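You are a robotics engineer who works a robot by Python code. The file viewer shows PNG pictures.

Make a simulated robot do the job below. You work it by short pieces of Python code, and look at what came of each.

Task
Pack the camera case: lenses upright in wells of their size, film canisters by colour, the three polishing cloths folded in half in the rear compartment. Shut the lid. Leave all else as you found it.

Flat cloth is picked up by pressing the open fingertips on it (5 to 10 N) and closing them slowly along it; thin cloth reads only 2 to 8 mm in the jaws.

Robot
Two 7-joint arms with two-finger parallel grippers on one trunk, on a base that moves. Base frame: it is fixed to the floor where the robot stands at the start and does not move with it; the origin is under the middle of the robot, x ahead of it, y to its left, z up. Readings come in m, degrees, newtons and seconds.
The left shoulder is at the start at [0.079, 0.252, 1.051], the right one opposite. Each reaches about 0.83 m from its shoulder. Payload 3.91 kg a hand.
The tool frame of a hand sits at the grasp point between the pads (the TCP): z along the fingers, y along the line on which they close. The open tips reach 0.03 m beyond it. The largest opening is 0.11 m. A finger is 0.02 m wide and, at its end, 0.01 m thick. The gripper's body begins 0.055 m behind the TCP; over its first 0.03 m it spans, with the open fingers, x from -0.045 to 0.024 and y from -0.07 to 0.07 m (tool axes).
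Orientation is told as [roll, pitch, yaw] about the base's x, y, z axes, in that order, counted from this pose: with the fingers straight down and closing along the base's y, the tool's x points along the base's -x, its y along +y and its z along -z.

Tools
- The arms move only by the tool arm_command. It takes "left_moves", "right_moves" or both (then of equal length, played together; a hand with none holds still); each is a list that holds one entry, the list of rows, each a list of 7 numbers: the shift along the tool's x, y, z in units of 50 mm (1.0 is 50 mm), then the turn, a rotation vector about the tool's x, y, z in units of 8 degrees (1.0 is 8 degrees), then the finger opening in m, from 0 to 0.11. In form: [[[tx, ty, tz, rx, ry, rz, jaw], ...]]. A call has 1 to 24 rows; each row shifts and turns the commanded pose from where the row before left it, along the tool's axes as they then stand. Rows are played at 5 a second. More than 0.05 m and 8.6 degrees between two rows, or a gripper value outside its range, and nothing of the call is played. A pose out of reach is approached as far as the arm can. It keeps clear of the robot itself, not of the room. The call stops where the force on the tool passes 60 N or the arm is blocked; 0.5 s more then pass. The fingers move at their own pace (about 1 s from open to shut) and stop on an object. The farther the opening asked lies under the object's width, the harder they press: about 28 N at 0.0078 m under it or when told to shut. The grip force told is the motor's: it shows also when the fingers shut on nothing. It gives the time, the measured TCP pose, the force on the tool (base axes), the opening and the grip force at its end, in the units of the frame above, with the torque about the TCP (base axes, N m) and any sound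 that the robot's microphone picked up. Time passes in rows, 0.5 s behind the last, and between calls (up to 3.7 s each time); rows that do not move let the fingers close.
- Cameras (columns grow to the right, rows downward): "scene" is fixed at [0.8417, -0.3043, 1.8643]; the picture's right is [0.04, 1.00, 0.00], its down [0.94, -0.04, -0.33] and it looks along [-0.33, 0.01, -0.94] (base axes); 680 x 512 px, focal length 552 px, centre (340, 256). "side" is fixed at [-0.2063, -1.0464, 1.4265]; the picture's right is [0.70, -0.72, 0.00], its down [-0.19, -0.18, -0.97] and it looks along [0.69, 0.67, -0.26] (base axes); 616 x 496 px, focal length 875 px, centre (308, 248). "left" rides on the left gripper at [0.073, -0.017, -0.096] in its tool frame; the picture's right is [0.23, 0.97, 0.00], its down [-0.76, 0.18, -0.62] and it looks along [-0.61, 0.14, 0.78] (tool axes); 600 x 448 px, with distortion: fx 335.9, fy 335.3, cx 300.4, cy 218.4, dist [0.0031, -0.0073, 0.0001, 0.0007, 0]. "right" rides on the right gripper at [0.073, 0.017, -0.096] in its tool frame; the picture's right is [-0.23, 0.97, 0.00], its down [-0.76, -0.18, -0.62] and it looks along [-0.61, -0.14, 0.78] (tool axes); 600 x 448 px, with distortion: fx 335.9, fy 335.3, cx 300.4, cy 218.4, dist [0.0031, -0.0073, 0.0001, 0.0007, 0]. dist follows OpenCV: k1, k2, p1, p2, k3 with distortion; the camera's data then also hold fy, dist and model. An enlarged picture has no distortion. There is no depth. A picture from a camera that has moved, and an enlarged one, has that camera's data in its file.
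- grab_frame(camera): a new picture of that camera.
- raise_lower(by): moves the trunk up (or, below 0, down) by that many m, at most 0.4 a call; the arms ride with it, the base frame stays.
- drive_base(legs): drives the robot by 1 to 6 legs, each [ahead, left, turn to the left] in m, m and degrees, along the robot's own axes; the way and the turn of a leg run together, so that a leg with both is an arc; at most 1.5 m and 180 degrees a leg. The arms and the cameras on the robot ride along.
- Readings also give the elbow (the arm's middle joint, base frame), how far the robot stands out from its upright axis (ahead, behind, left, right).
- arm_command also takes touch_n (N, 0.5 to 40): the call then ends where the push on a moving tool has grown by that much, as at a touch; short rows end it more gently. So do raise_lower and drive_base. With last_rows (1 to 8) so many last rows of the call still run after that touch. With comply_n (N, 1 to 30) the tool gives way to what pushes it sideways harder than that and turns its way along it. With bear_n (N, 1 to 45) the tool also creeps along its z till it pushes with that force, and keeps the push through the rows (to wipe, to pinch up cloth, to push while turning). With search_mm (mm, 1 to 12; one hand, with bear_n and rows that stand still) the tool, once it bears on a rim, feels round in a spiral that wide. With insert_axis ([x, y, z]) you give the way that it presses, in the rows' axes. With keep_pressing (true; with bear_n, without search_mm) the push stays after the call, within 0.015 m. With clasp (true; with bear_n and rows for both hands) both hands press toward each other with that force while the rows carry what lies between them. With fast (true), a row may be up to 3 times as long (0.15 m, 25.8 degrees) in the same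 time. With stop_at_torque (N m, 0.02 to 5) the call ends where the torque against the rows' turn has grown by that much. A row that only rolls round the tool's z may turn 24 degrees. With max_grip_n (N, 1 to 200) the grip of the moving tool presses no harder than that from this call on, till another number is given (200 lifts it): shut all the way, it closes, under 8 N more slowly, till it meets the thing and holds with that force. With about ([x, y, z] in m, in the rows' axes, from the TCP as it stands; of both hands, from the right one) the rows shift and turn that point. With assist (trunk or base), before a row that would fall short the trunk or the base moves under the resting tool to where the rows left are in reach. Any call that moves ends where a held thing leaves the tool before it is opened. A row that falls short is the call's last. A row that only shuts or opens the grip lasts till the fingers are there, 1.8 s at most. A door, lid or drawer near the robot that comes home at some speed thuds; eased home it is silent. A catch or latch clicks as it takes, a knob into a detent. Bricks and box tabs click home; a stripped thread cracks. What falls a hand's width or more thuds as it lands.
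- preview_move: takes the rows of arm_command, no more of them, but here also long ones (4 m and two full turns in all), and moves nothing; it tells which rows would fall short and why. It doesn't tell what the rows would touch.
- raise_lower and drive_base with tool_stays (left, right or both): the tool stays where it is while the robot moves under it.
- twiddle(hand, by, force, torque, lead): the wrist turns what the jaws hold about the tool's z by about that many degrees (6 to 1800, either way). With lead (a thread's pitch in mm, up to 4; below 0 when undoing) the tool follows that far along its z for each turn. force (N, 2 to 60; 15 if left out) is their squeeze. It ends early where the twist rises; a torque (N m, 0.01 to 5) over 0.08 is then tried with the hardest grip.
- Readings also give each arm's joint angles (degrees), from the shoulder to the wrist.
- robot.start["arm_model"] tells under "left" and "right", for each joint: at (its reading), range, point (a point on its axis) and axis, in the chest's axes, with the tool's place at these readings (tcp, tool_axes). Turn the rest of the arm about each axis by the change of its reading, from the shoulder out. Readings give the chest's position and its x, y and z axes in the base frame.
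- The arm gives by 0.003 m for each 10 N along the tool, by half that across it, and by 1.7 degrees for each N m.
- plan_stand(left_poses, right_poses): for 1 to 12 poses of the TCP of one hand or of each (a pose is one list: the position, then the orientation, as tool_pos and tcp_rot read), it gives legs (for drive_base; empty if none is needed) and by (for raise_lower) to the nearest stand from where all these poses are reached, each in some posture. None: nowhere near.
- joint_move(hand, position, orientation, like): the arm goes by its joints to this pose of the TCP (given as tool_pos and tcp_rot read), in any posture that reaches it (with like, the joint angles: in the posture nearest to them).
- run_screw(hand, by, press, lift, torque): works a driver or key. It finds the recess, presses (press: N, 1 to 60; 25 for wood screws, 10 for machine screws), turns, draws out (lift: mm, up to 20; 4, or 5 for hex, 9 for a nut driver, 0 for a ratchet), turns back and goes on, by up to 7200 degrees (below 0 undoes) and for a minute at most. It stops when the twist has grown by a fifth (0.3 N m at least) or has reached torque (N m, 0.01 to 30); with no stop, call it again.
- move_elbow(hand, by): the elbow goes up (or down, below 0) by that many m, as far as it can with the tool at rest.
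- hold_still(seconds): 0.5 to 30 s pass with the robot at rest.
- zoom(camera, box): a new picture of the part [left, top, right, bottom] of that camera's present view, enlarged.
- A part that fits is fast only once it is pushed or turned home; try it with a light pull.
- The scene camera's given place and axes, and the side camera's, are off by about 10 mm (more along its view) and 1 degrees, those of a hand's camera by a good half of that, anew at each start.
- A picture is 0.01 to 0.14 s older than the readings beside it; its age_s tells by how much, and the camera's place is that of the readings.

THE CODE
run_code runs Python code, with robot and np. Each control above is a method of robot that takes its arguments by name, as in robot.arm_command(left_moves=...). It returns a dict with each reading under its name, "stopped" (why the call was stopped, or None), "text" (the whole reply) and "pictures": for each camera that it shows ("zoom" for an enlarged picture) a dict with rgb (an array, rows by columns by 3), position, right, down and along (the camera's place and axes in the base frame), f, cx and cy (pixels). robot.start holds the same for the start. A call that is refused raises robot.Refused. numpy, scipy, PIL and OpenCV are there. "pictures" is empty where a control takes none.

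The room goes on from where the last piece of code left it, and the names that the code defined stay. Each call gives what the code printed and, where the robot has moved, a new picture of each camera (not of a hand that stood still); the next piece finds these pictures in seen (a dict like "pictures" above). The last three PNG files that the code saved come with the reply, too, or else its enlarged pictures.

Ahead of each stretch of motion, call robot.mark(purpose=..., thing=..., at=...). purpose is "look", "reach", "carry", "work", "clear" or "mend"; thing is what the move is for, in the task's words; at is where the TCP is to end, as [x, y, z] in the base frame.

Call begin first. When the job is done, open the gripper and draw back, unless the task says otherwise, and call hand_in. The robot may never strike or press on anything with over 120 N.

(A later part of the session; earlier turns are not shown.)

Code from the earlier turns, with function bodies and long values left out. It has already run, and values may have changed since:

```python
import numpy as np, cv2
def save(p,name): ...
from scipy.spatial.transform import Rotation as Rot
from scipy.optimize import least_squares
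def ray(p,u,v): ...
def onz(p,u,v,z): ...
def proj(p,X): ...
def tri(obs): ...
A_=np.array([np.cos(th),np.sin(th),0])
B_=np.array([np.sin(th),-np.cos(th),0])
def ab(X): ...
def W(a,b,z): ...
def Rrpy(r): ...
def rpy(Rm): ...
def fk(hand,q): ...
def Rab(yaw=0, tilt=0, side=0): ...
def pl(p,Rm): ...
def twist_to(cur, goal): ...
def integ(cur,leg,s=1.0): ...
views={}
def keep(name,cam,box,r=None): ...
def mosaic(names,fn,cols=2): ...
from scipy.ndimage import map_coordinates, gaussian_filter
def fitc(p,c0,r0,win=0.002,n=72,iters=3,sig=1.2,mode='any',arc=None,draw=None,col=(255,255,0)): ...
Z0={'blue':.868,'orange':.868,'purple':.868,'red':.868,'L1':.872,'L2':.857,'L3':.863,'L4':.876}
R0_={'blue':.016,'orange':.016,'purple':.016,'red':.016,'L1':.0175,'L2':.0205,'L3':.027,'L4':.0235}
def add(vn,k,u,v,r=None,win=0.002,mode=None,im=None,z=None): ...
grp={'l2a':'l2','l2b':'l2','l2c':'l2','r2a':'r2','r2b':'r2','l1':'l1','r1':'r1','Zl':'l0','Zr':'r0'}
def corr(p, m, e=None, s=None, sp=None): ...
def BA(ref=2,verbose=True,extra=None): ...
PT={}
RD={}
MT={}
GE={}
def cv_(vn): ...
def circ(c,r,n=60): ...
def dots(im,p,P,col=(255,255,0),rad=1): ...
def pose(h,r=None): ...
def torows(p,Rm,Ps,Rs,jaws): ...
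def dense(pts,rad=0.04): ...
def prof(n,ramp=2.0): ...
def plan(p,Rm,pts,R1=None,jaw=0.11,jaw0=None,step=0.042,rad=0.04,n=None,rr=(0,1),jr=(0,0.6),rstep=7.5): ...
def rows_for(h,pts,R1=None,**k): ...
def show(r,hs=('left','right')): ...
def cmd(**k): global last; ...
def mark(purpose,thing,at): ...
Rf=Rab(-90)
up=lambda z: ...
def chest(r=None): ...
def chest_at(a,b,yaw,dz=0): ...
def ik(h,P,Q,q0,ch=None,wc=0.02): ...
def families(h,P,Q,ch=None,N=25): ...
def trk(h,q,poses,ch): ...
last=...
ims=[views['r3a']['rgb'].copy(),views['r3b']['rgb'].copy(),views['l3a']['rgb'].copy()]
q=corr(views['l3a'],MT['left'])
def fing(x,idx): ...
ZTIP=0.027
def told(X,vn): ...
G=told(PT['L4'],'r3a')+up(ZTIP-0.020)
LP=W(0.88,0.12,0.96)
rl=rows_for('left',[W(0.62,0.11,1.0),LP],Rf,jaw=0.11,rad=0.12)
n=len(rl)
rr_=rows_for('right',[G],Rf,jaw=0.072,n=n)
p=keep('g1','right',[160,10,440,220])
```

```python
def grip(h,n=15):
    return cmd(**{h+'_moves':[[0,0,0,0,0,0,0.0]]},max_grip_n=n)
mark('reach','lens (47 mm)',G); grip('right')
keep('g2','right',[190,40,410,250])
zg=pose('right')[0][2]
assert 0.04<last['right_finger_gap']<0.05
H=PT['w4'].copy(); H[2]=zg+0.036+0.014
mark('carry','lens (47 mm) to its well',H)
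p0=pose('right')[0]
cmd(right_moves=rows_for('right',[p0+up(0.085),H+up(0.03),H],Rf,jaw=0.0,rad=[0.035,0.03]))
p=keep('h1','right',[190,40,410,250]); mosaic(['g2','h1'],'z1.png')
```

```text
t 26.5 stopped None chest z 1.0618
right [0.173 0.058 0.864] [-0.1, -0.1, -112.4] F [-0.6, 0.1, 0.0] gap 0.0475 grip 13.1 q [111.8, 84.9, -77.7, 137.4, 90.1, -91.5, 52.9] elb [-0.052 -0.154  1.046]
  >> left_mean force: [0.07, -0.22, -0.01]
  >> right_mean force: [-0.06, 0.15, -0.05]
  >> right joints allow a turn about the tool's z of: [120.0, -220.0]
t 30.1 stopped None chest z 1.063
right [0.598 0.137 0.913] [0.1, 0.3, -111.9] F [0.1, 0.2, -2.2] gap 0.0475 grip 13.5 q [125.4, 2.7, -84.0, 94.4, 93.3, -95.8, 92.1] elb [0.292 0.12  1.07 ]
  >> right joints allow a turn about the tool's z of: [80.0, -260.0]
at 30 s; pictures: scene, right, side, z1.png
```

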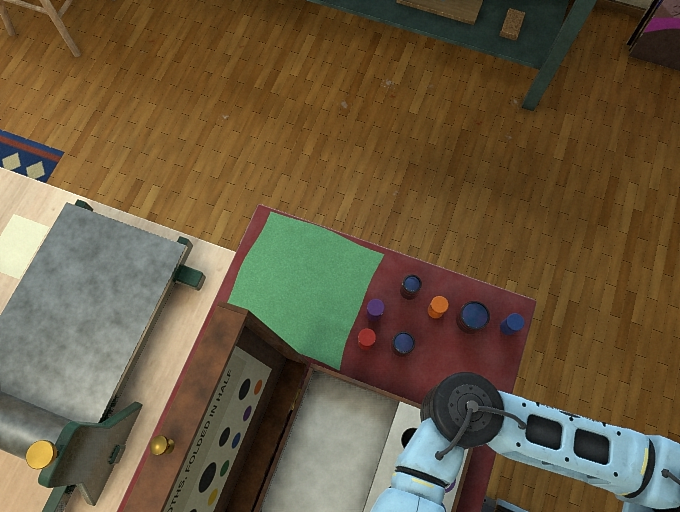

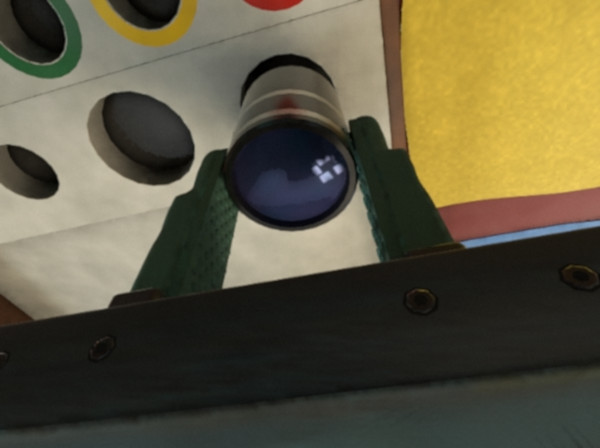

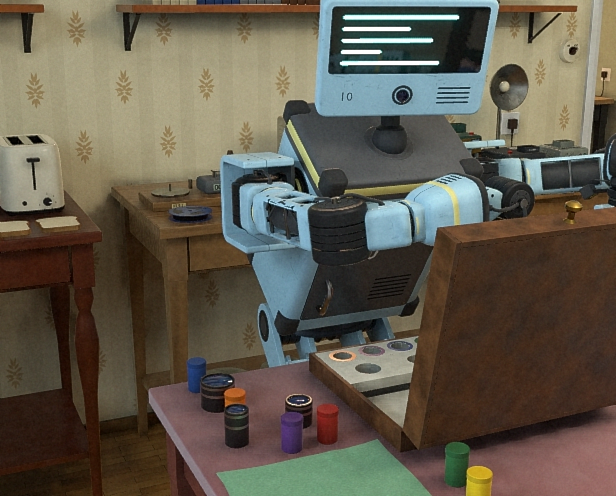

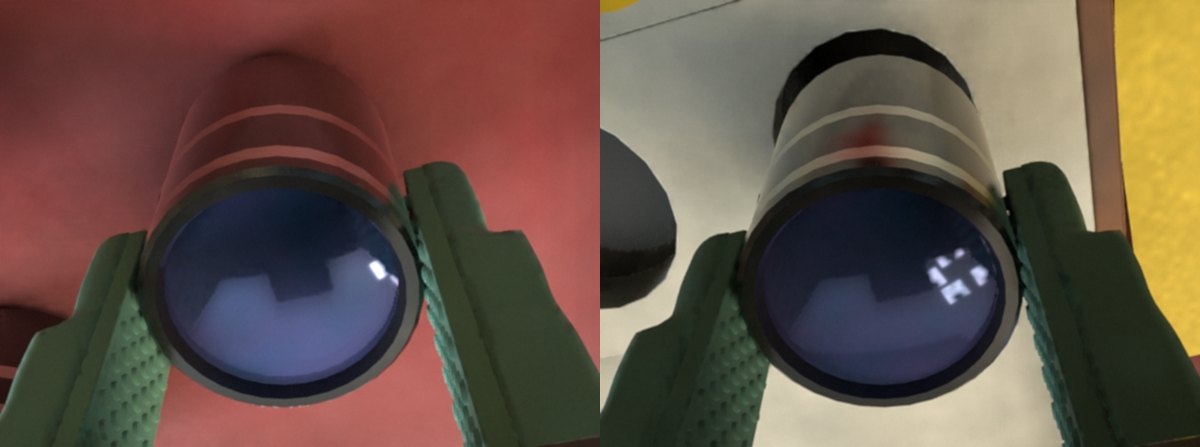

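```python
HT={'L1':.0552,'L2':.0385,'L3':.0448,'L4':.0565}
for k in('blue','orange','purple','red','green','yellow'): HT[k]=0.051
WELL={'L1':'w2','L2':'w1','L3':'w3','L4':'w4','blue':'Wb','orange':'Wo','purple':'Wp','red':'Wr','green':'Wg','yellow':'Wy'}
RD['L4']=0.0236
ZF=PT['w4'][2]; ZT=ZF-0.0362; ZW=ZF-0.020
placed=[]
TILES=[[0,0,220,165],[190,0,410,165],[380,0,600,165],[0,110,220,275],[190,110,410,275],[380,110,600,275]]
def tiles(h):
    out=[]
    for b in TILES:
        p=dict(robot.zoom(camera=h,box=b)['pictures']['zoom']); p['cam']=h; p['sm']=gaussian_filter(p['rgb'].astype(np.float32),(1.2,1.2,0)); out.append(p)
    return out
def hullmask(q,sets,pad=6):
    m=np.zeros(q['rgb'].shape[:2],np.uint8)
    for P in sets:
        P=np.array(P); P=P[(P-q['position'])@q['along']>0.02]
        if len(P)<3: continue
        uv=np.clip(proj(q,P),-5000,5000).astype(np.int32); cv2.fillConvexPoly(m,cv2.convexHull(uv),1)
    return cv2.dilate(m,np.ones((2*pad+1,2*pad+1),np.uint8))
def handsets(h):
    tp,tR=pose(h); g=last[h+'_finger_gap']/2; S_=[]
    for s in(-1,1):
        S_.append([tp+tR@np.array([x,s*y,z]) for x in(-.011,.011) for y,z in((g,.029),(g+.011,.029),(g+.02,0),(g+.02,-.06),(g,-.06))])
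    S_.append([tp+tR@np.array([x,y,z]) for x in(-.045,.026) for y in(-.08,.08) for z in(-.053,-.08)])
    return S_
def edges(q,c,r,w,mask=None,mode='any',n=90,nrm=None,thr=1.0,ts=None):
    t=np.linspace(0,2*np.pi,n,endpoint=False) if ts is None else ts; n=len(t); s=np.linspace(-w,w,41)
    D=np.stack([np.cos(t),np.sin(t),0*t],-1)
    if nrm is not None: D=D@nrm.T
    P=c+D[:,None,:]*(r+s)[None,:,None]
    if ((P.reshape(-1,3)-q['position'])@q['along']).min()<0.02: return np.zeros((0,2))
    uv=proj(q,P.reshape(-1,3)).reshape(n,41,2); H_,W_=q['rgb'].shape[:2]
    ok=((uv[...,0]>2)&(uv[...,0]<W_-2)&(uv[...,1]>2)&(uv[...,1]<H_-2)).all(1)
    if not ok.any(): return np.zeros((0,2))
    uv=uv[ok]
    if mask is not None: uv=uv[~mask[uv[:,20,1].astype(int),uv[:,20,0].astype(int)].astype(bool)]
    if len(uv)==0: return np.zeros((0,2))
    v=np.stack([map_coordinates(q['sm'][...,k],[uv[...,1]-.5,uv[...,0]-.5],order=1,mode='nearest') for k in range(3)],-1)
    g=np.gradient(v,axis=1)
    if mode=='any': m=np.linalg.norm(g,axis=-1)
    elif mode=='up': m=g.sum(-1)
    elif mode=='down': m=-g.sum(-1)
    elif mode=='desat': m=-np.gradient(v.max(-1)-v.min(-1),axis=1)
    j=m.argmax(1); i=np.arange(len(uv)); ok=(j>0)&(j<40)&(m[i,j]*40/(2*w)*0.001>thr*8)
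    return uv[i,j][ok]
def backp(q,uv,z):
    d=np.outer((uv[:,0]-q['cx'])/q['f'],q['right'])+np.outer((uv[:,1]-q['cy'])/q['f'],q['down'])+q['along']
    return q['position']+d*((z-q['position'][2])/d[:,2])[:,None]
def locate(h,T,feats,occ=(),e0=None,wins=(.005,.003,.0015,.0008),draw=True,target=None):
    e=np.zeros(6) if e0 is None else np.array(e0); hs=handsets(h)+list(occ)
    base=[corr(p,MT[h]) for p in T]; hm=[hullmask(q,hs) for q in base]
    ws=[np.vstack([circ(PT[WELL[k]],RD[k]),circ(PT[WELL[k]]+up(HT[k]-.02),RD[k])]) for k in placed]
    for w in wins:
        E=[]
        for i,p in enumerate(T):
            q=corr(p,MT[h],e); m=hm[i]|hullmask(q,ws) if ws else hm[i]
            for k in feats:
                uv=edges(q,PT[k],RD[k],w,m,'up' if k[0]=='w' else 'desat' if k[0]=='W' else 'any')
                if len(uv)>3: E.append((i,k,uv))
        def f(x,split=False):
            Q=[corr(p,MT[h],x) for p in T]
            o=[(np.linalg.norm(backp(Q[i],uv,PT[k][2])[:,:2]-PT[k][:2],axis=1)-RD[k])/0.0003 for i,k,uv in E]
            if split: return o
            return np.concatenate([0.5*a for a in o]+[x[:3]/0.004,x[3:]/0.006])
        e=least_squares(f,e,loss='cauchy',f_scale=max(1,w/0.001),x_scale=0.001).x
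    o=f(e,True); d={}
    for (i,k,uv),a in zip(E,o): d.setdefault(k,[]).extend(a*0.3)
    print('e',e[:3]*1000,np.degrees(e[3:]),{k:(len(a),round(float(np.median(a)),2),round(float(np.median(np.abs(a))),2)) for k,a in d.items()})
    ims=[p['rgb'].copy() for p in T]
    for i,k,uv in E:
        for u in uv: cv2.circle(ims[i],(int(u[0]),int(u[1])),2,(255,0,255),-1)
    return e,ims
def cyl(tp,tR,x,y,z0,z1,r):
    t=np.linspace(0,2*np.pi,40); return np.vstack([tp+np.stack([x+r*np.cos(t),y+r*np.sin(t),z+0*t],-1)@tR.T for z in(z0,z1)])
tp,tR=pose('right'); T=tiles('right')
ztop=ZTIP-0.020
e,ims=locate('right',T,[k for k in PT if k[0] in'wW'],occ=[cyl(tp,tR,0,0,ztop,ztop+HT['L4'],RD['L4'])])
# held lens: top rim and foot
q=corr(T[1],MT['right']); q2=corr(T[4],MT['right'])
dots(ims[1],q,cyl(tp,tR,0,0,ztop,ztop+HT['L4'],RD['L4']),(0,255,0)); dots(ims[4],q2,cyl(tp,tR,0,0,ztop,ztop+HT['L4'],RD['L4']),(0,255,0))
mosaic(ims,'z1.png',3)
```

```text
e [-1.009 -2.179 -2.308] [-0.324 -0.024 -0.061] {'Wg': (42, -0.27, 0.27), 'Wy': (44, 0.01, 0.04), 'w2': (85, 0.07, 0.08), 'w3': (111, -0.08, 0.12), 'Wr': (15, 0.03, 0.05), 'w4': (39, -0.1, 0.12)}
at 30 s; pictures: z1.png
```

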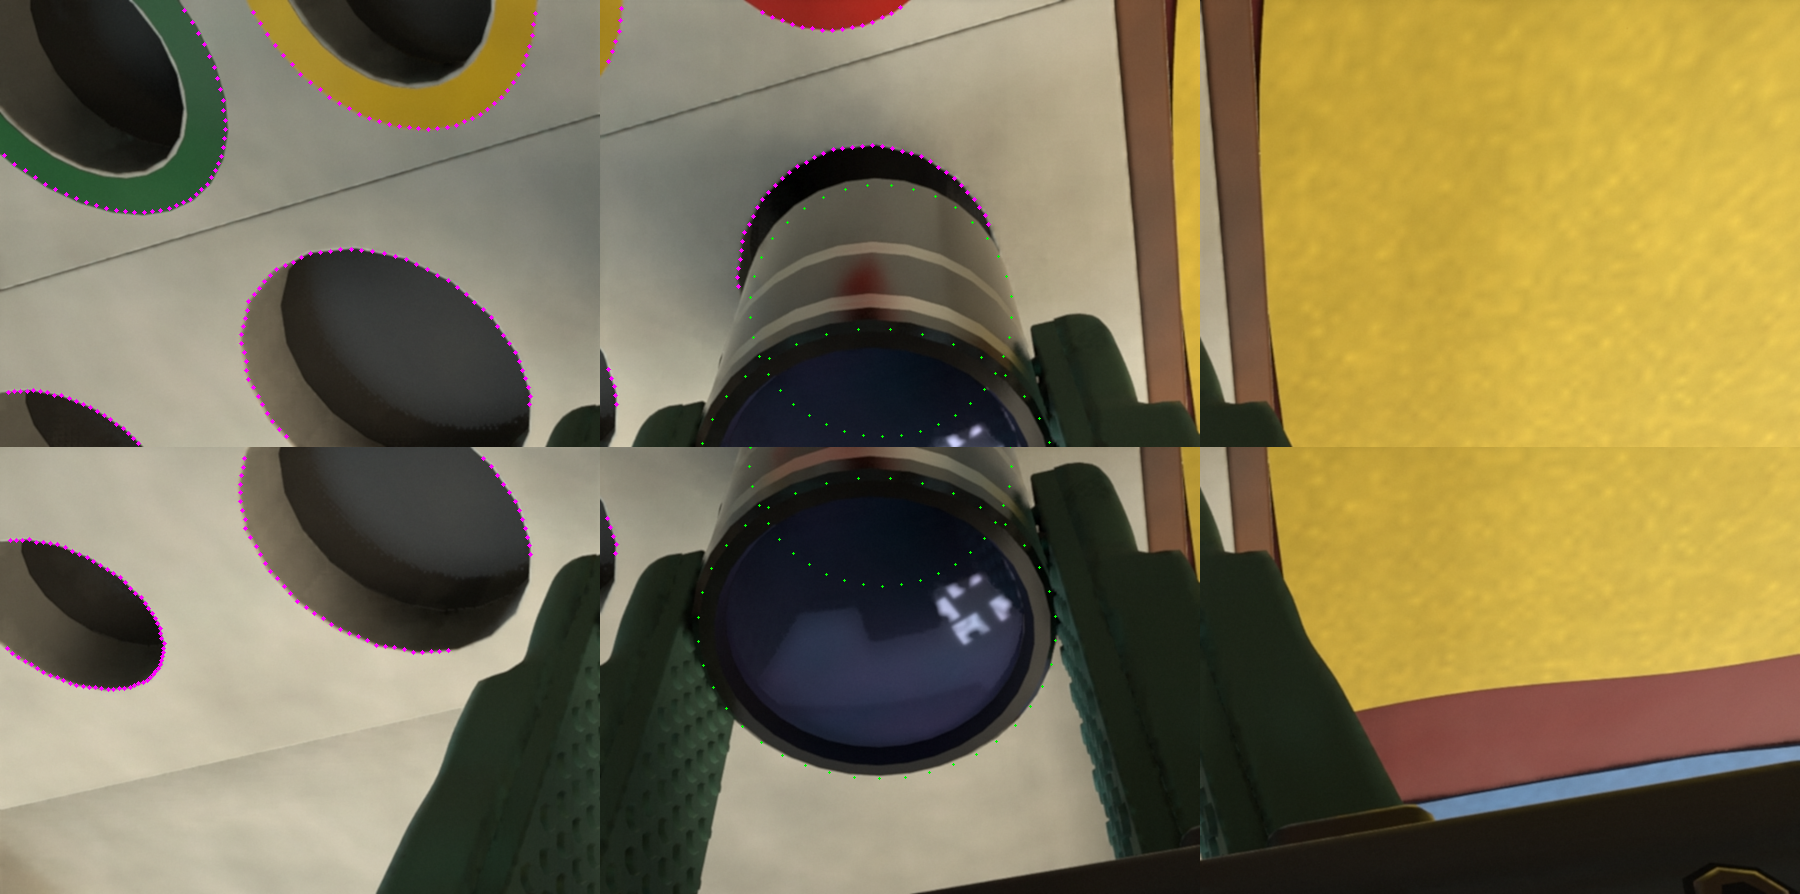

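```python
def held(h,T,k,ztop0,ims=None,rfoot=None,rtop=None,x0=(0,0)):
    tp,tR=pose(h); qa=corr(T[1],MT[h]); qb=corr(T[4],MT[h]); x=np.array([x0[0],x0[1],ztop0]); rf=rfoot or RD[k]; rt=rtop or RD[k]
    ca=np.arctan2(*(tR.T@(qa['position']-tp))[[1,0]])
    def tl(q): # camera in tool frame
        o=dict(q); o.update(position=tR.T@(q['position']-tp),right=tR.T@q['right'],down=tR.T@q['down'],along=tR.T@q['along']); return o
    A,B=tl(qa),tl(qb)
    for w in(.003,.0015,.0008):
        u1=edges(A,np.array([x[0],x[1],x[2]+HT[k]]),rf,w,ts=ca+np.radians(np.linspace(-55,55,40)))
        u2=edges(B,x,rt,w,ts=ca+np.pi+np.radians(np.linspace(-50,50,40)))
        f=lambda y:np.r_[(np.linalg.norm(backp(A,u1,y[2]+HT[k])[:,:2]-y[:2],axis=1)-rf)/.0002,(np.linalg.norm(backp(B,u2,y[2])[:,:2]-y[:2],axis=1)-rt)/.0002,(y[2]-ztop0)/.0005]
        x=least_squares(f,x,loss='cauchy',f_scale=max(1,w/.001),x_scale=.001).x
    print('held at',x*1000,'n',len(u1),len(u2),'med',np.median(np.abs(f(x)))*.2)
    if ims is not None:
        for u in u1: cv2.circle(ims[1],(int(u[0]),int(u[1])),2,(0,255,255),-1)
        for u in u2: cv2.circle(ims[4],(int(u[0]),int(u[1])),2,(0,255,255),-1)
    return x
def true_pt(h,T,e,Xtool):
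    tp,tR=pose(h); c=corr(T[0],MT[h])['position']; X=tp+tR@np.array(Xtool)
    return c+e[:3]+Rot.from_rotvec(e[3:]).as_matrix()@(X-c)
x=held('right',T,'L4',0.007,ims)
foot=true_pt('right',T,e,[x[0],x[1],x[2]+HT['L4']]); d=PT['w4']-foot; print('foot->well mm (a,b,z)',np.array([d@A_,d@B_,d[2]])*1000)
mosaic([ims[1],ims[4]],'z1.png',1)
```

```text
held at [ 1.262 -0.026  6.398] n 40 40 med 0.045266327590991196
foot->well mm (a,b,z) [ -1.697  -0.764 -13.467]
at 30 s; pictures: z1.png
```

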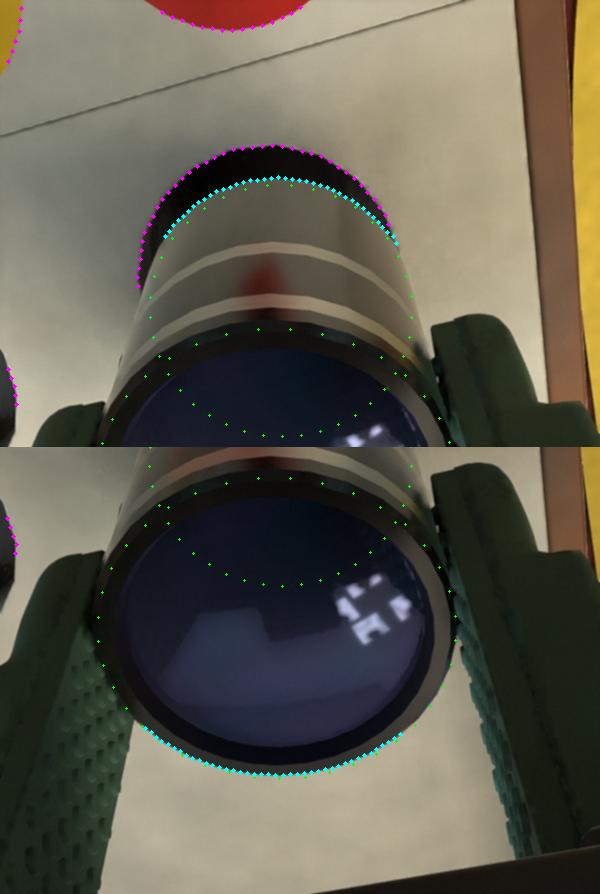

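```python
def shift(h,ds,jaw=0.0):
    tp,tR=pose(h); return [[float(v) for v in tR.T@np.array(d)/0.05]+[0,0,0,jaw] for d in ds]
WF=[k for k in PT if k[0] in'wW']
def measure(h,k,x,e0=None,fn='z1.png',rfoot=None,rtop=None):
    tp,tR=pose(h); T=tiles(h)
    e,ims=locate(h,T,[w for w in WF if w not in[WELL[j] for j in placed]] ,occ=[cyl(tp,tR,x[0],x[1],x[2],x[2]+HT[k],RD[k])],e0=e0,wins=(.005,.003,.0015,.0008) if e0 is None else (.002,.0012,.0008))
    x=held(h,T,k,x[2],ims,rfoot,rtop,x[:2])
    foot=true_pt(h,T,e,[x[0],x[1],x[2]+HT[k]]); d=PT[WELL[k]]-foot; print(k,'foot->well mm (a,b,z)',np.array([d@A_,d@B_,d[2]])*1000)
    mosaic([cv2.resize(i,None,fx=.6,fy=.6,interpolation=cv2.INTER_AREA) for i in ims],fn,3)
    return e,x,d
p0=pose('right')[0]
mark('carry','lens (47 mm) into its well',p0+d-up(.02))
cmd(right_moves=shift('right',[[d[0],d[1],-0.005],[0,0,d[2]+0.005+0.003]]))
print((pose('right')[0]-p0)*1000,d*1000)
e,x,d=measure('right','L4',x,e)
```

```text
t 30.8 stopped None chest z 1.063
right [0.597 0.137 0.903] [0.1, 0.3, -111.9] F [-0.2, -0.1, -2.2] gap 0.0475 grip 12.8 q [124.4, 3.2, -84.7, 95.2, 92.3, -95.1, 92.3] elb [0.289 0.12  1.064]
  >> right joints allow a turn about the tool's z of: [80.0, -260.0]
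[ -1.5   1.2 -10.2] [ -1.287   1.344 -13.467]
e [-0.938 -2.31  -2.374] [-0.339  0.025 -0.068] {'Wg': (40, -0.25, 0.25), 'Wy': (46, 0.04, 0.04), 'w2': (68, 0.07, 0.09), 'w3': (98, -0.08, 0.12), 'Wr': (18, -0.0, 0.05), 'w4': (37, -0.07, 0.11)}
held at [4.636 0.919 2.519] n 40 40 med 0.07006236451663136
L4 foot->well mm (a,b,z) [-0.787  2.981 -7.13 ]
at 31 s; pictures: scene, right, side, z1.png
```

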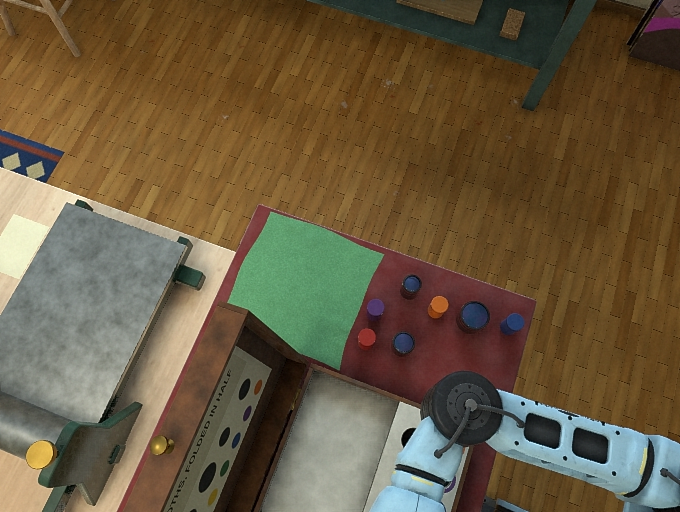

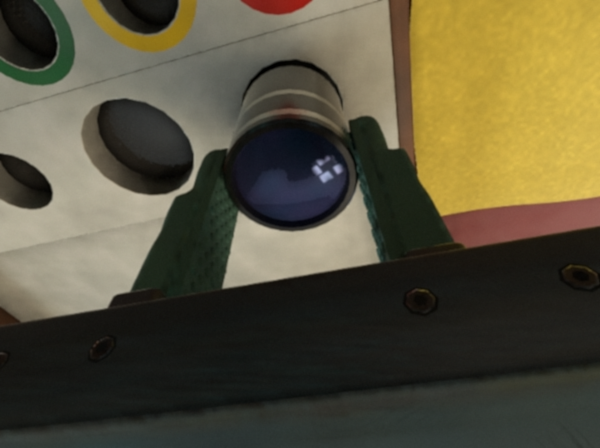

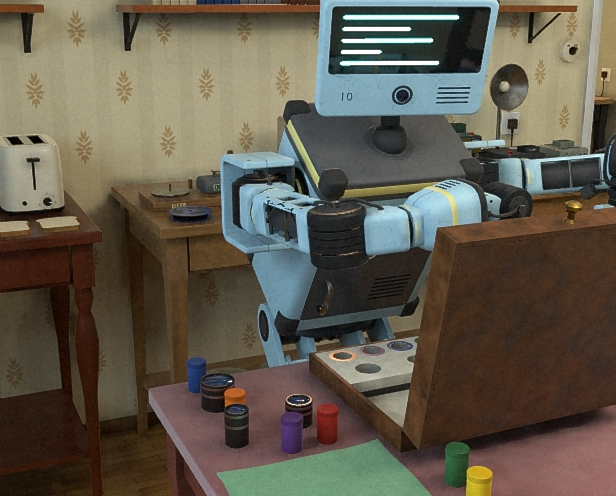

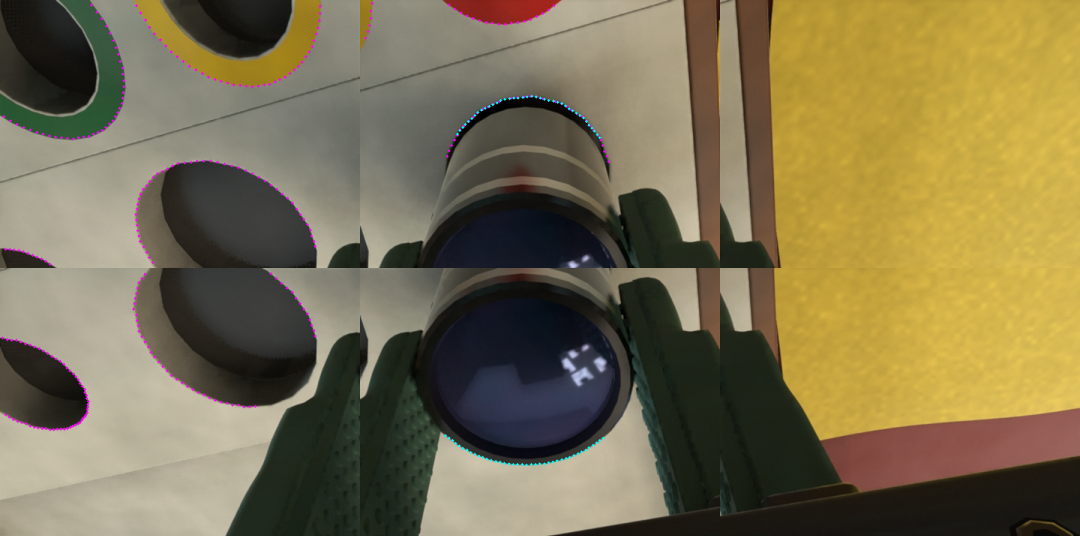

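```python
x=np.array([1.262,-0.026,6.398])/1000
T=tiles('right'); foot=true_pt('right',T,e,[x[0],x[1],x[2]+HT['L4']]); d=PT['w4']-foot; print(d*1000)
p0=pose('right')[0]
dz=d[2]-0.021
cmd(right_moves=shift('right',[[d[0],d[1],dz/5]]+[[0,0,dz/5]]*4),touch_n=4)
print('down',(pose('right')[0]-p0)*1000)
save(keep('tmp','right',[160,10,440,250]),'z1.png')
```

```text
[ 0.28   0.313 -3.249]
t 32.5 stopped stopped in row 5 (right hand): the force on the tool changed by as much as was asked; the commanded pose now lies on the row's line, as far along as the tool got chest z 1.0629
right [0.596 0.136 0.883] [0.1, 0.3, -112.0] F [-0.1, 0.0, -2.0] gap 0.0475 grip 13.2 q [122.3, 3.4, -86.0, 95.7, 90.2, -93.8, 92.4] elb [0.289 0.12  1.051]
  >> right joints allow a turn about the tool's z of: [80.0, -260.0]
  >> stopped in row 5 (right hand): the force on the tool changed by as much as was asked; the commanded pose now lies on the row's line, as far along as the tool got
down [ -0.5   0.8 -20.6]
at 33 s; pictures: scene, right, side, z1.png
```

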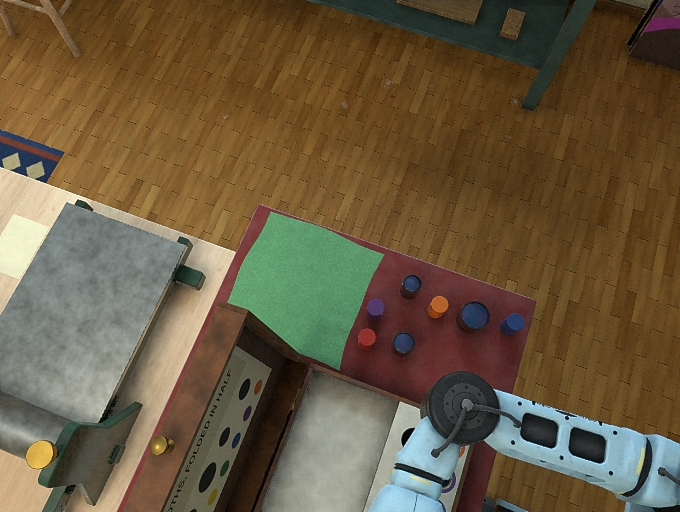

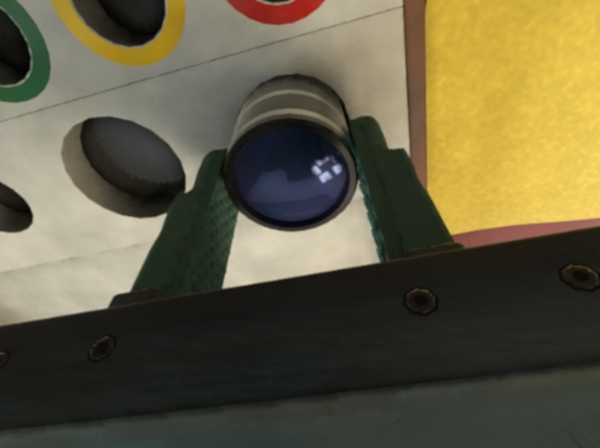

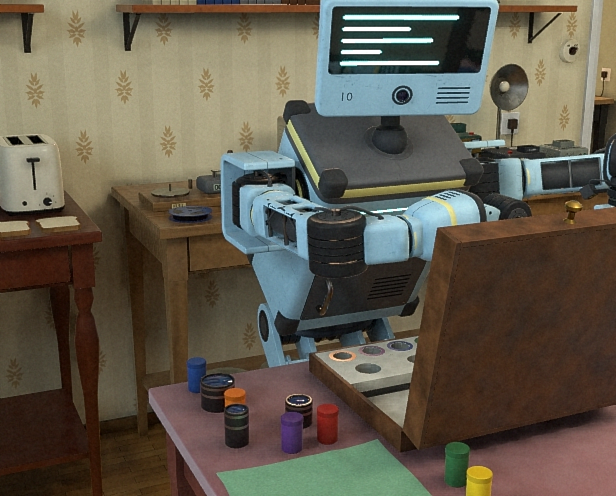

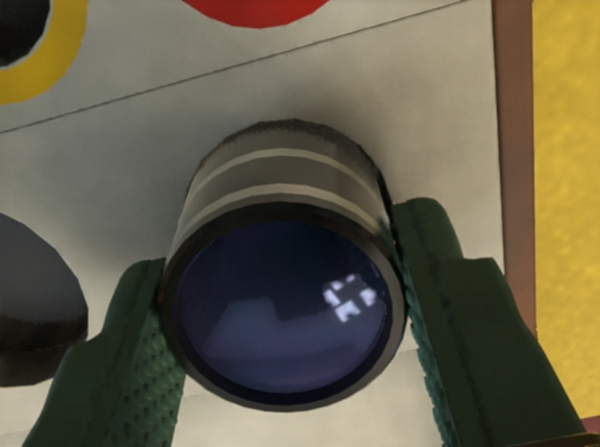

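```python
def errat(h,T,e,Xtool):
    tp,tR=pose(h); return true_pt(h,T,e,Xtool)-(tp+tR@np.array(Xtool))
EW=errat('right',T,e,[0,0,0.06]); print('arm error at well',EW*1000)
DEPTH={'L1':.02,'L2':.015,'L3':.019,'L4':.02}
for k in('blue','orange','purple','red','green','yellow'): DEPTH[k]=.02
NAME={'L1':'lens (35 mm)','L2':'lens (41 mm)','L3':'lens (54 mm)','L4':'lens (47 mm)'}
for k in('blue','orange','purple','red','green','yellow'): NAME[k]=k+' film canister'
def release(h,k,extra=0.016):
    mark('clear',NAME[k],pose(h)[0]); cmd(**{h+'_moves':[[0,0,0,0,0,0,float(last[h+'_finger_gap']+extra)]]}); placed.append(k)
def goto_item(k,R1=Rf,extra=0.024,zc=0.935):
    G=told(PT[k],'r3a'); G[2]=told(PT['L4'],'r3a')[2]-HT['L4']+HT[k]+ZTIP-DEPTH[k]
    p0=pose('right')[0]; mark('reach',NAME[k],G)
    a=p0.copy(); a[2]=zc+0.005; b=G.copy(); b[2]=zc
    j0=last['right_finger_gap']
    cmd(right_moves=rows_for('right',[a,b,G],R1,jaw=2*RD[k]+extra,jaw0=j0,jr=(0.15,1),rad=[0.03,0.035],rr=(0.1,0.85)))
    save(keep('tmp','right',[140,10,460,250]),'z1.png')
release('right','L4')
goto_item('L3')
```

```text
arm error at well [-1.077 -3.295 -2.043]
t 33.1 stopped None chest z 1.063
right [0.596 0.136 0.883] [0.1, 0.3, -112.0] F [0.0, 0.2, -0.3] gap 0.0634 grip 0.0 q [122.3, 3.4, -86.0, 95.7, 90.2, -93.8, 92.4] elb [0.289 0.12  1.051]
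  >> left_mean force: [-0.1, 0.05, -0.22]
  >> right_mean force: [-0.05, 0.04, -0.94]
  >> right joints allow a turn about the tool's z of: [80.0, -260.0]
t 36.9 stopped None chest z 1.0631
right [0.086 0.105 0.855] [0.0, -0.1, -112.0] F [-0.2, 0.3, -0.2] gap 0.0784 grip 0.0 q [108.3, 87.8, -76.5, 120.5, 88.9, -89.4, 32.8] elb [-0.055 -0.17   1.049]
  >> right joints allow a turn about the tool's z of: [140.0, -200.0]
at 37 s; pictures: scene, right, side, z1.png
```

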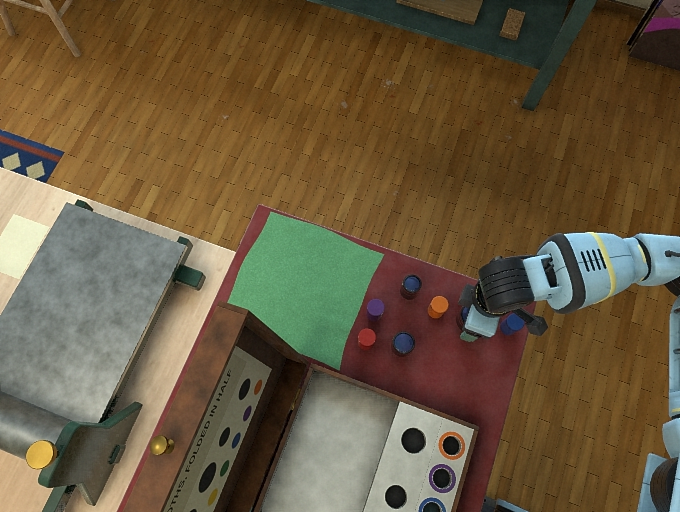

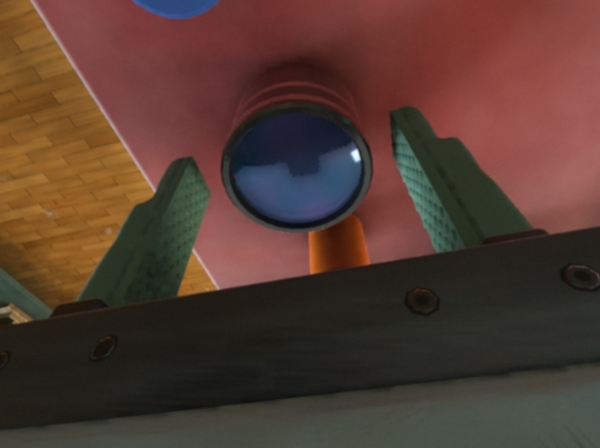

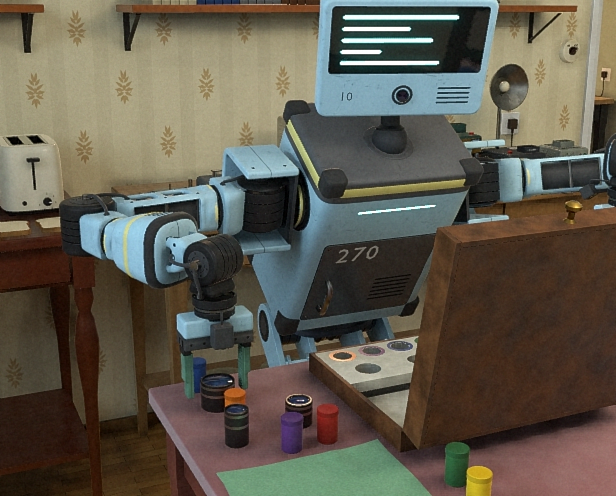

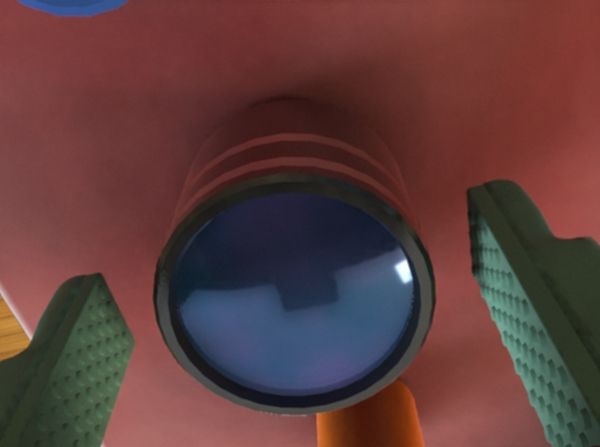

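```python
def held(h,T,k,ztop0,ims=None,rfoot=None,rtop=None,x0=(0,0),ws=(.003,.0015,.0008)):
    tp,tR=pose(h); qa=corr(T[1],MT[h]); qb=corr(T[4],MT[h]); x=np.array([x0[0],x0[1],ztop0]); rf=rfoot or RD[k]; rt=rtop or RD[k]
    ca=np.arctan2(*(tR.T@(qa['position']-tp))[[1,0]])
    def tl(q):
        o=dict(q); o.update(position=tR.T@(q['position']-tp),right=tR.T@q['right'],down=tR.T@q['down'],along=tR.T@q['along']); return o
    A,B=tl(qa),tl(qb)
    for it,w in enumerate((.005,)+tuple(ws)):
        u2=edges(B,x,rt,w,ts=ca+np.pi+np.radians(np.linspace(-50,50,40)),mode='up' if k[0]=='L' else 'desat')
        u1=edges(A,np.array([x[0],x[1],x[2]+HT[k]]),rf,min(w,.002),ts=ca+np.radians(np.linspace(-55,55,40)),mode='down',thr=0.5) if it else np.zeros((0,2))
        f=lambda y:np.r_[(np.linalg.norm(backp(A,u1,y[2]+HT[k])[:,:2]-y[:2],axis=1)-rf)/.0002,(np.linalg.norm(backp(B,u2,y[2])[:,:2]-y[:2],axis=1)-rt)/.0002,(y[2]-ztop0)/(.0005 if it else .00005),y[1]/.0003]
        x=least_squares(f,x,loss='cauchy',f_scale=max(1,w/.001),x_scale=.001).x
    print('held at',x*1000,'n',len(u1),len(u2),'med',np.median(np.abs(f(x)))*.2)
    if ims is not None:
        for u in u1: cv2.circle(ims[1],(int(u[0]),int(u[1])),2,(0,255,255),-1)
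        for u in u2: cv2.circle(ims[4],(int(u[0]),int(u[1])),2,(0,255,255),-1)
    return x
def carry(k,hov=0.010,R1=Rf,lift=0.085,**kw):
    global e,x,d
    mark('reach',NAME[k],pose('right')[0]); grip('right'); g=last['right_finger_gap']
    assert abs(g-2*RD[k])<0.004,g
    if k[0]=='L': RD[k]=(g-0.0003)/2
    p0=pose('right')[0]
    H=PT[WELL[k]]-EW+up(hov+HT[k]+ZTIP-DEPTH[k])
    mark('carry',NAME[k]+' to its well',H)
    b=H.copy(); b[2]=max(p0[2]+lift,H[2]+0.03)
    cmd(right_moves=rows_for('right',[p0+up(lift),b,H],R1,jaw=0.0,rad=[0.03,0.025],rr=(0.1,0.85)))
    e,x,d=measure('right',k,np.array([0,0,ZTIP-DEPTH[k]-0.0005]),**kw)
carry('L3')
```

```text
t 38.5 stopped None chest z 1.0631
right [0.087 0.104 0.855] [0.0, -0.1, -112.0] F [-0.2, 0.0, -0.2] gap 0.0541 grip 14.4 q [108.3, 87.8, -76.4, 120.5, 88.9, -89.3, 32.8] elb [-0.055 -0.17   1.049]
  >> left_mean force: [-0.06, -0.16, -0.47]
  >> right_mean force: [-0.09, 0.14, -0.15]
  >> right joints allow a turn about the tool's z of: [140.0, -200.0]
t 41.9 stopped None chest z 1.0635
right [0.514 0.135 0.899] [-0.2, 0.0, -111.9] F [0.0, 0.1, -2.2] gap 0.0541 grip 13.8 q [122.3, 16.9, -83.2, 108.4, 91.7, -96.7, 91.6] elb [0.209 0.113 1.054]
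  >> right joints allow a turn about the tool's z of: [80.0, -260.0]
e [-0.771 -2.266 -2.169] [-0.239 -0.04  -0.11 ] {'Wb': (53, 0.03, 0.04), 'Wg': (43, -0.09, 0.09), 'Wp': (20, -0.07, 0.07), 'w2': (113, 0.04, 0.05), 'Wy': (8, 0.14, 0.14), 'w3': (30, -0.12, 0.13), 'w1': (42, 0.07, 0.08)}
held at [0.852 0.159 8.534] n 38 40 med 0.046180108136150914
L3 foot->well mm (a,b,z) [-1.283  1.968 -8.47 ]
at 42 s; pictures: scene, right, side, z1.png
```

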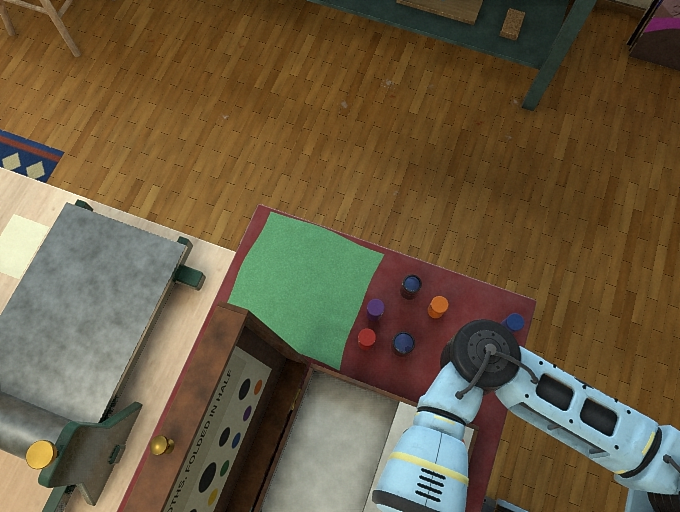

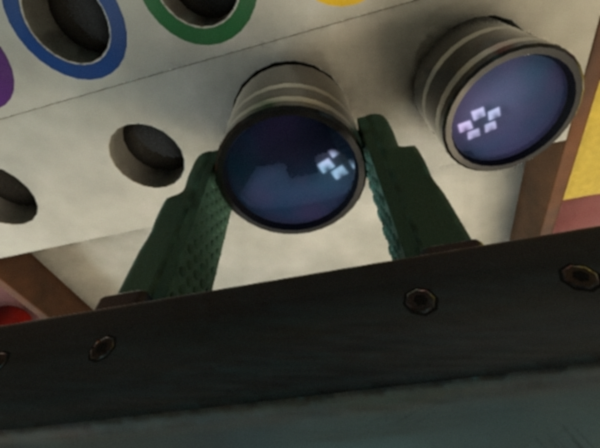

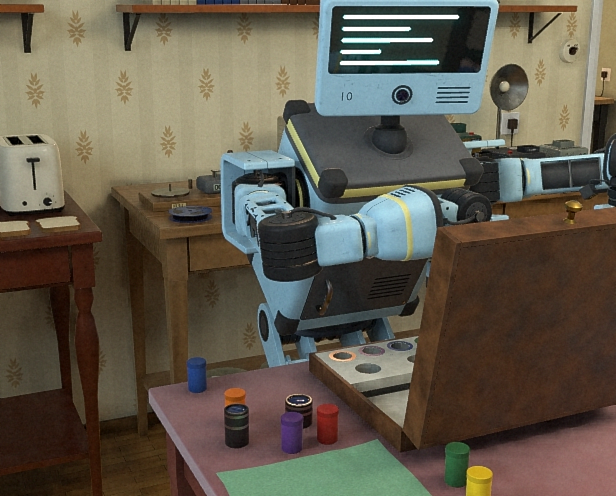

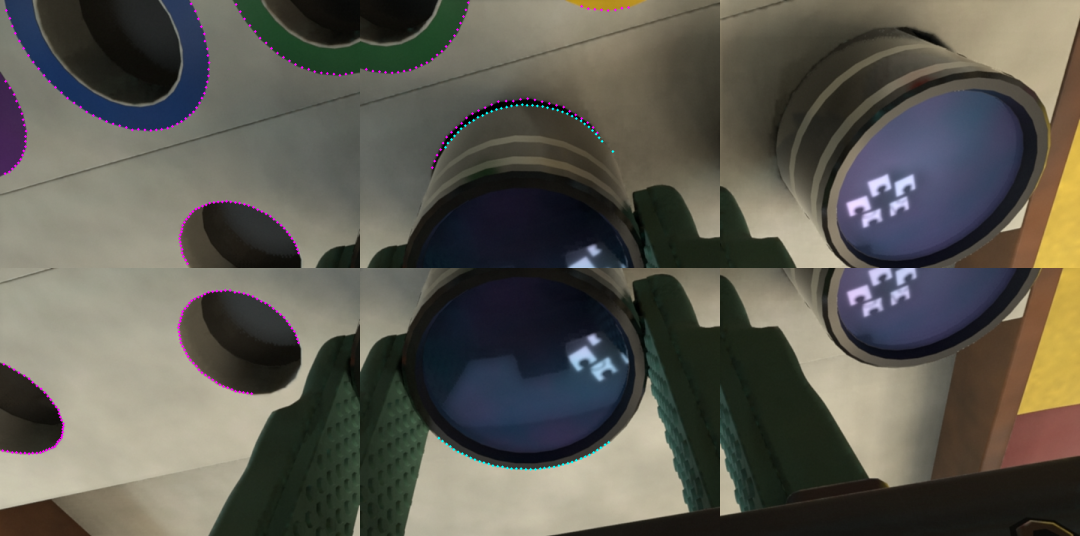

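```python
def insert(h,k,d,depth=0.020,touch=4):
    p0=pose(h)[0]; mark('carry',NAME[k]+' into its well',p0+d-up(depth))
    z1=d[2]*0.35; z2=d[2]*0.35; rest=d[2]*0.3-depth
    cmd(**{h+'_moves':shift(h,[[d[0],d[1],z1],[0,0,z2]]+[[0,0,rest/4]]*4)},touch_n=touch)
    mv=pose(h)[0]-p0; print('moved',mv*1000,'asked',d*1000,'in by mm',(d[2]-mv[2])*1000)
    save(keep('tmp',h,[140,10,460,250]),'z1.png'); return d[2]-mv[2]
s=insert('right','L3',d)
```

```text
t 43.9 stopped stopped in row 6 (right hand): the force on the tool changed by as much as was asked; the commanded pose now lies on the row's line, as far along as the tool got chest z 1.0635
right [0.512 0.136 0.873] [-0.3, 0.1, -111.9] F [-0.2, -0.4, -1.9] gap 0.0541 grip 14.1 q [119.8, 17.5, -85.0, 108.6, 88.6, -95.0, 91.0] elb [0.206 0.113 1.038]
  >> right joints allow a turn about the tool's z of: [80.0, -260.0]
  >> stopped in row 6 (right hand): the force on the tool changed by as much as was asked; the commanded pose now lies on the row's line, as far along as the tool got
moved [ -2.7  -0.8 -25.9] asked [-1.927 -1.344 -8.47 ] in by mm 17.430294444200744
at 44 s; pictures: scene, right, side, z1.png
```

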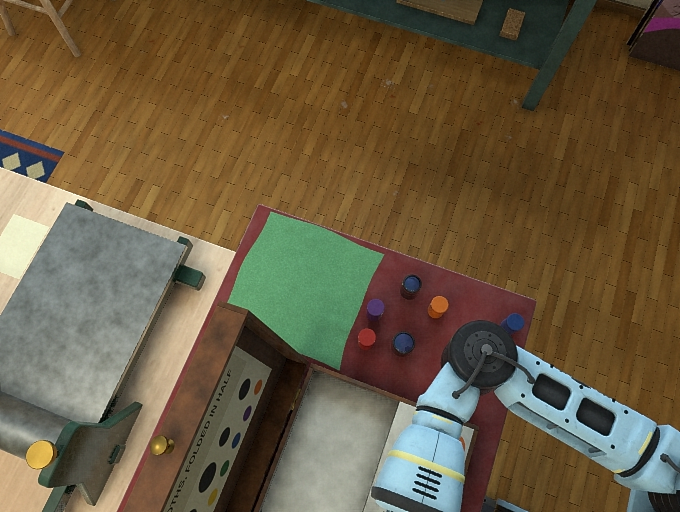

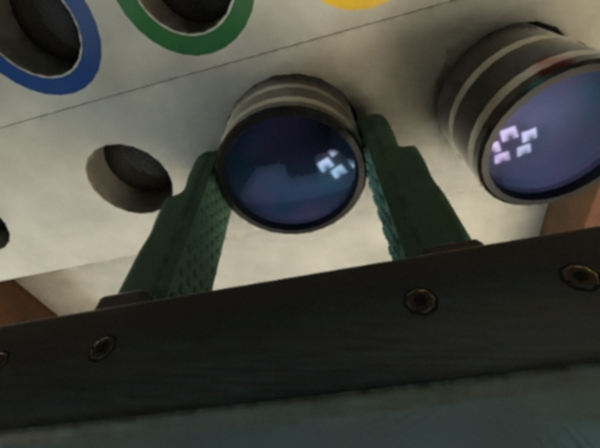

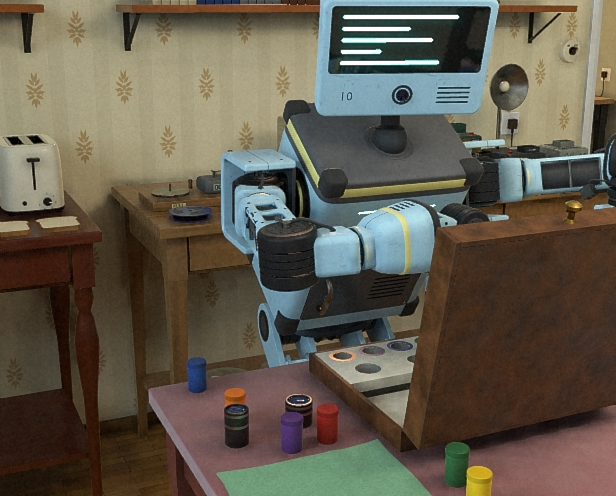

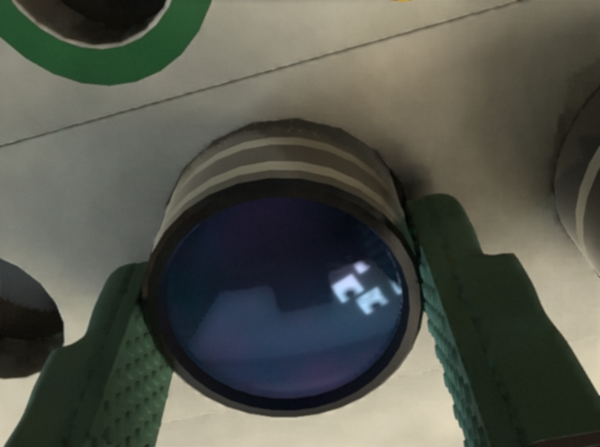

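```python
EW=np.array([-0.0006,-0.0028,-0.002])
release('right','L3',0.013)
goto_item('L1')
```

```text
t 44.5 stopped None chest z 1.0636
right [0.512 0.136 0.873] [-0.2, 0.1, -111.9] F [-0.2, -0.4, -0.2] gap 0.0671 grip 0.1 q [119.8, 17.4, -85.0, 108.6, 88.6, -95.0, 91.0] elb [0.206 0.113 1.038]
  >> left_mean force: [-0.08, 0.26, -0.1]
  >> right_mean force: [-0.24, -0.22, -0.97]
  >> right joints allow a turn about the tool's z of: [80.0, -260.0]
t 48.2 stopped None chest z 1.0617
right [0.074 0.232 0.863] [0.1, -0.3, -111.9] F [-0.1, 0.1, -0.1] gap 0.059 grip 0.1 q [114.7, 68.1, -78.8, 91.8, 87.1, -93.4, 23.3] elb [-0.02  -0.062  1.035]
  >> right joints allow a turn about the tool's z of: [150.0, -190.0]
at 48 s; pictures: scene, right, side, z1.png
```

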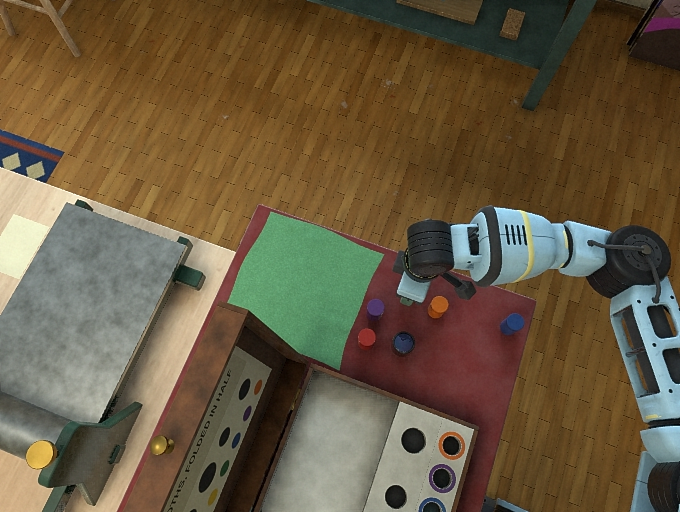

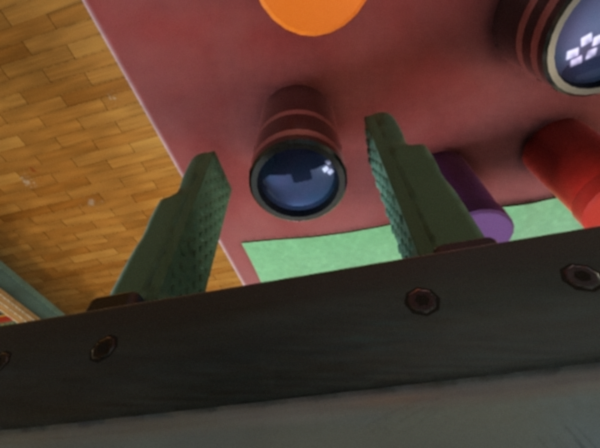

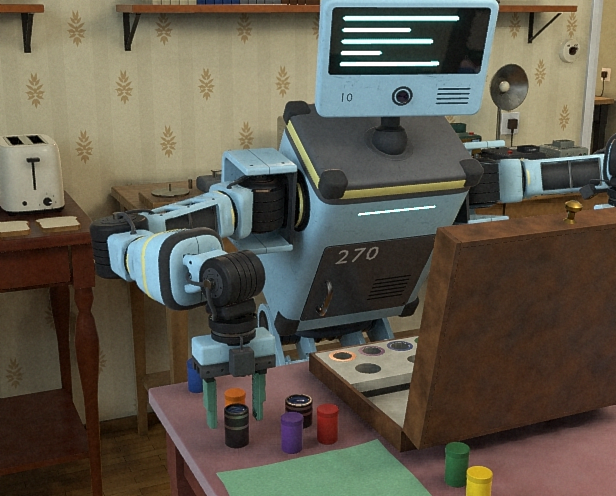

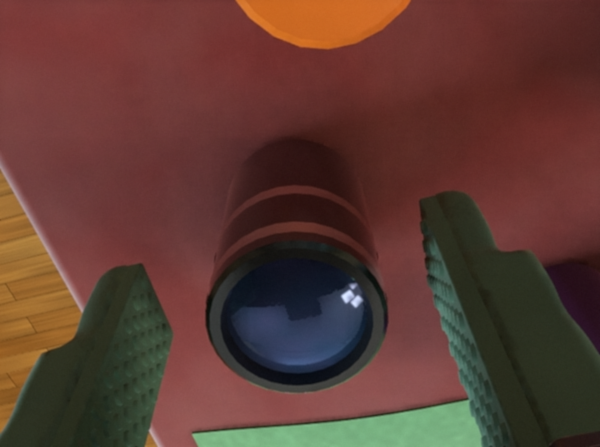

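```python
carry('L1',hov=0.011)
```

```text
t 49.5 stopped None chest z 1.0617
right [0.074 0.232 0.863] [0.2, -0.4, -111.9] F [-0.2, -0.1, -0.2] gap 0.0352 grip 12.8 q [114.7, 68.1, -78.7, 91.8, 87.1, -93.3, 23.3] elb [-0.02  -0.062  1.035]
  >> left_mean force: [-0.28, -0.05, -0.44]
  >> right_mean force: [-0.1, 0.01, -0.18]
  >> right joints allow a turn about the tool's z of: [150.0, -190.0]
t 52.7 stopped None chest z 1.0633
right [0.435 0.137 0.909] [0.0, 0.1, -112.0] F [0.0, -0.3, -1.2] gap 0.0351 grip 13.6 q [121.9, 30.5, -80.5, 116.6, 93.4, -98.4, 86.4] elb [0.134 0.089 1.053]
  >> right joints allow a turn about the tool's z of: [80.0, -250.0]
e [-0.878 -1.531 -1.901] [-0.327 -0.153 -0.087] {'Wo': (40, -0.0, 0.08), 'Wp': (44, -0.03, 0.06), 'w1': (144, 0.08, 0.08), 'Wb': (24, 0.05, 0.05), 'w2': (39, -0.04, 0.08)}
held at [-1.233  0.182  7.612] n 40 40 med 0.059824184914831706
L1 foot->well mm (a,b,z) [-0.35  -1.247 -9.575]
at 53 s; pictures: scene, right, side, z1.png
```

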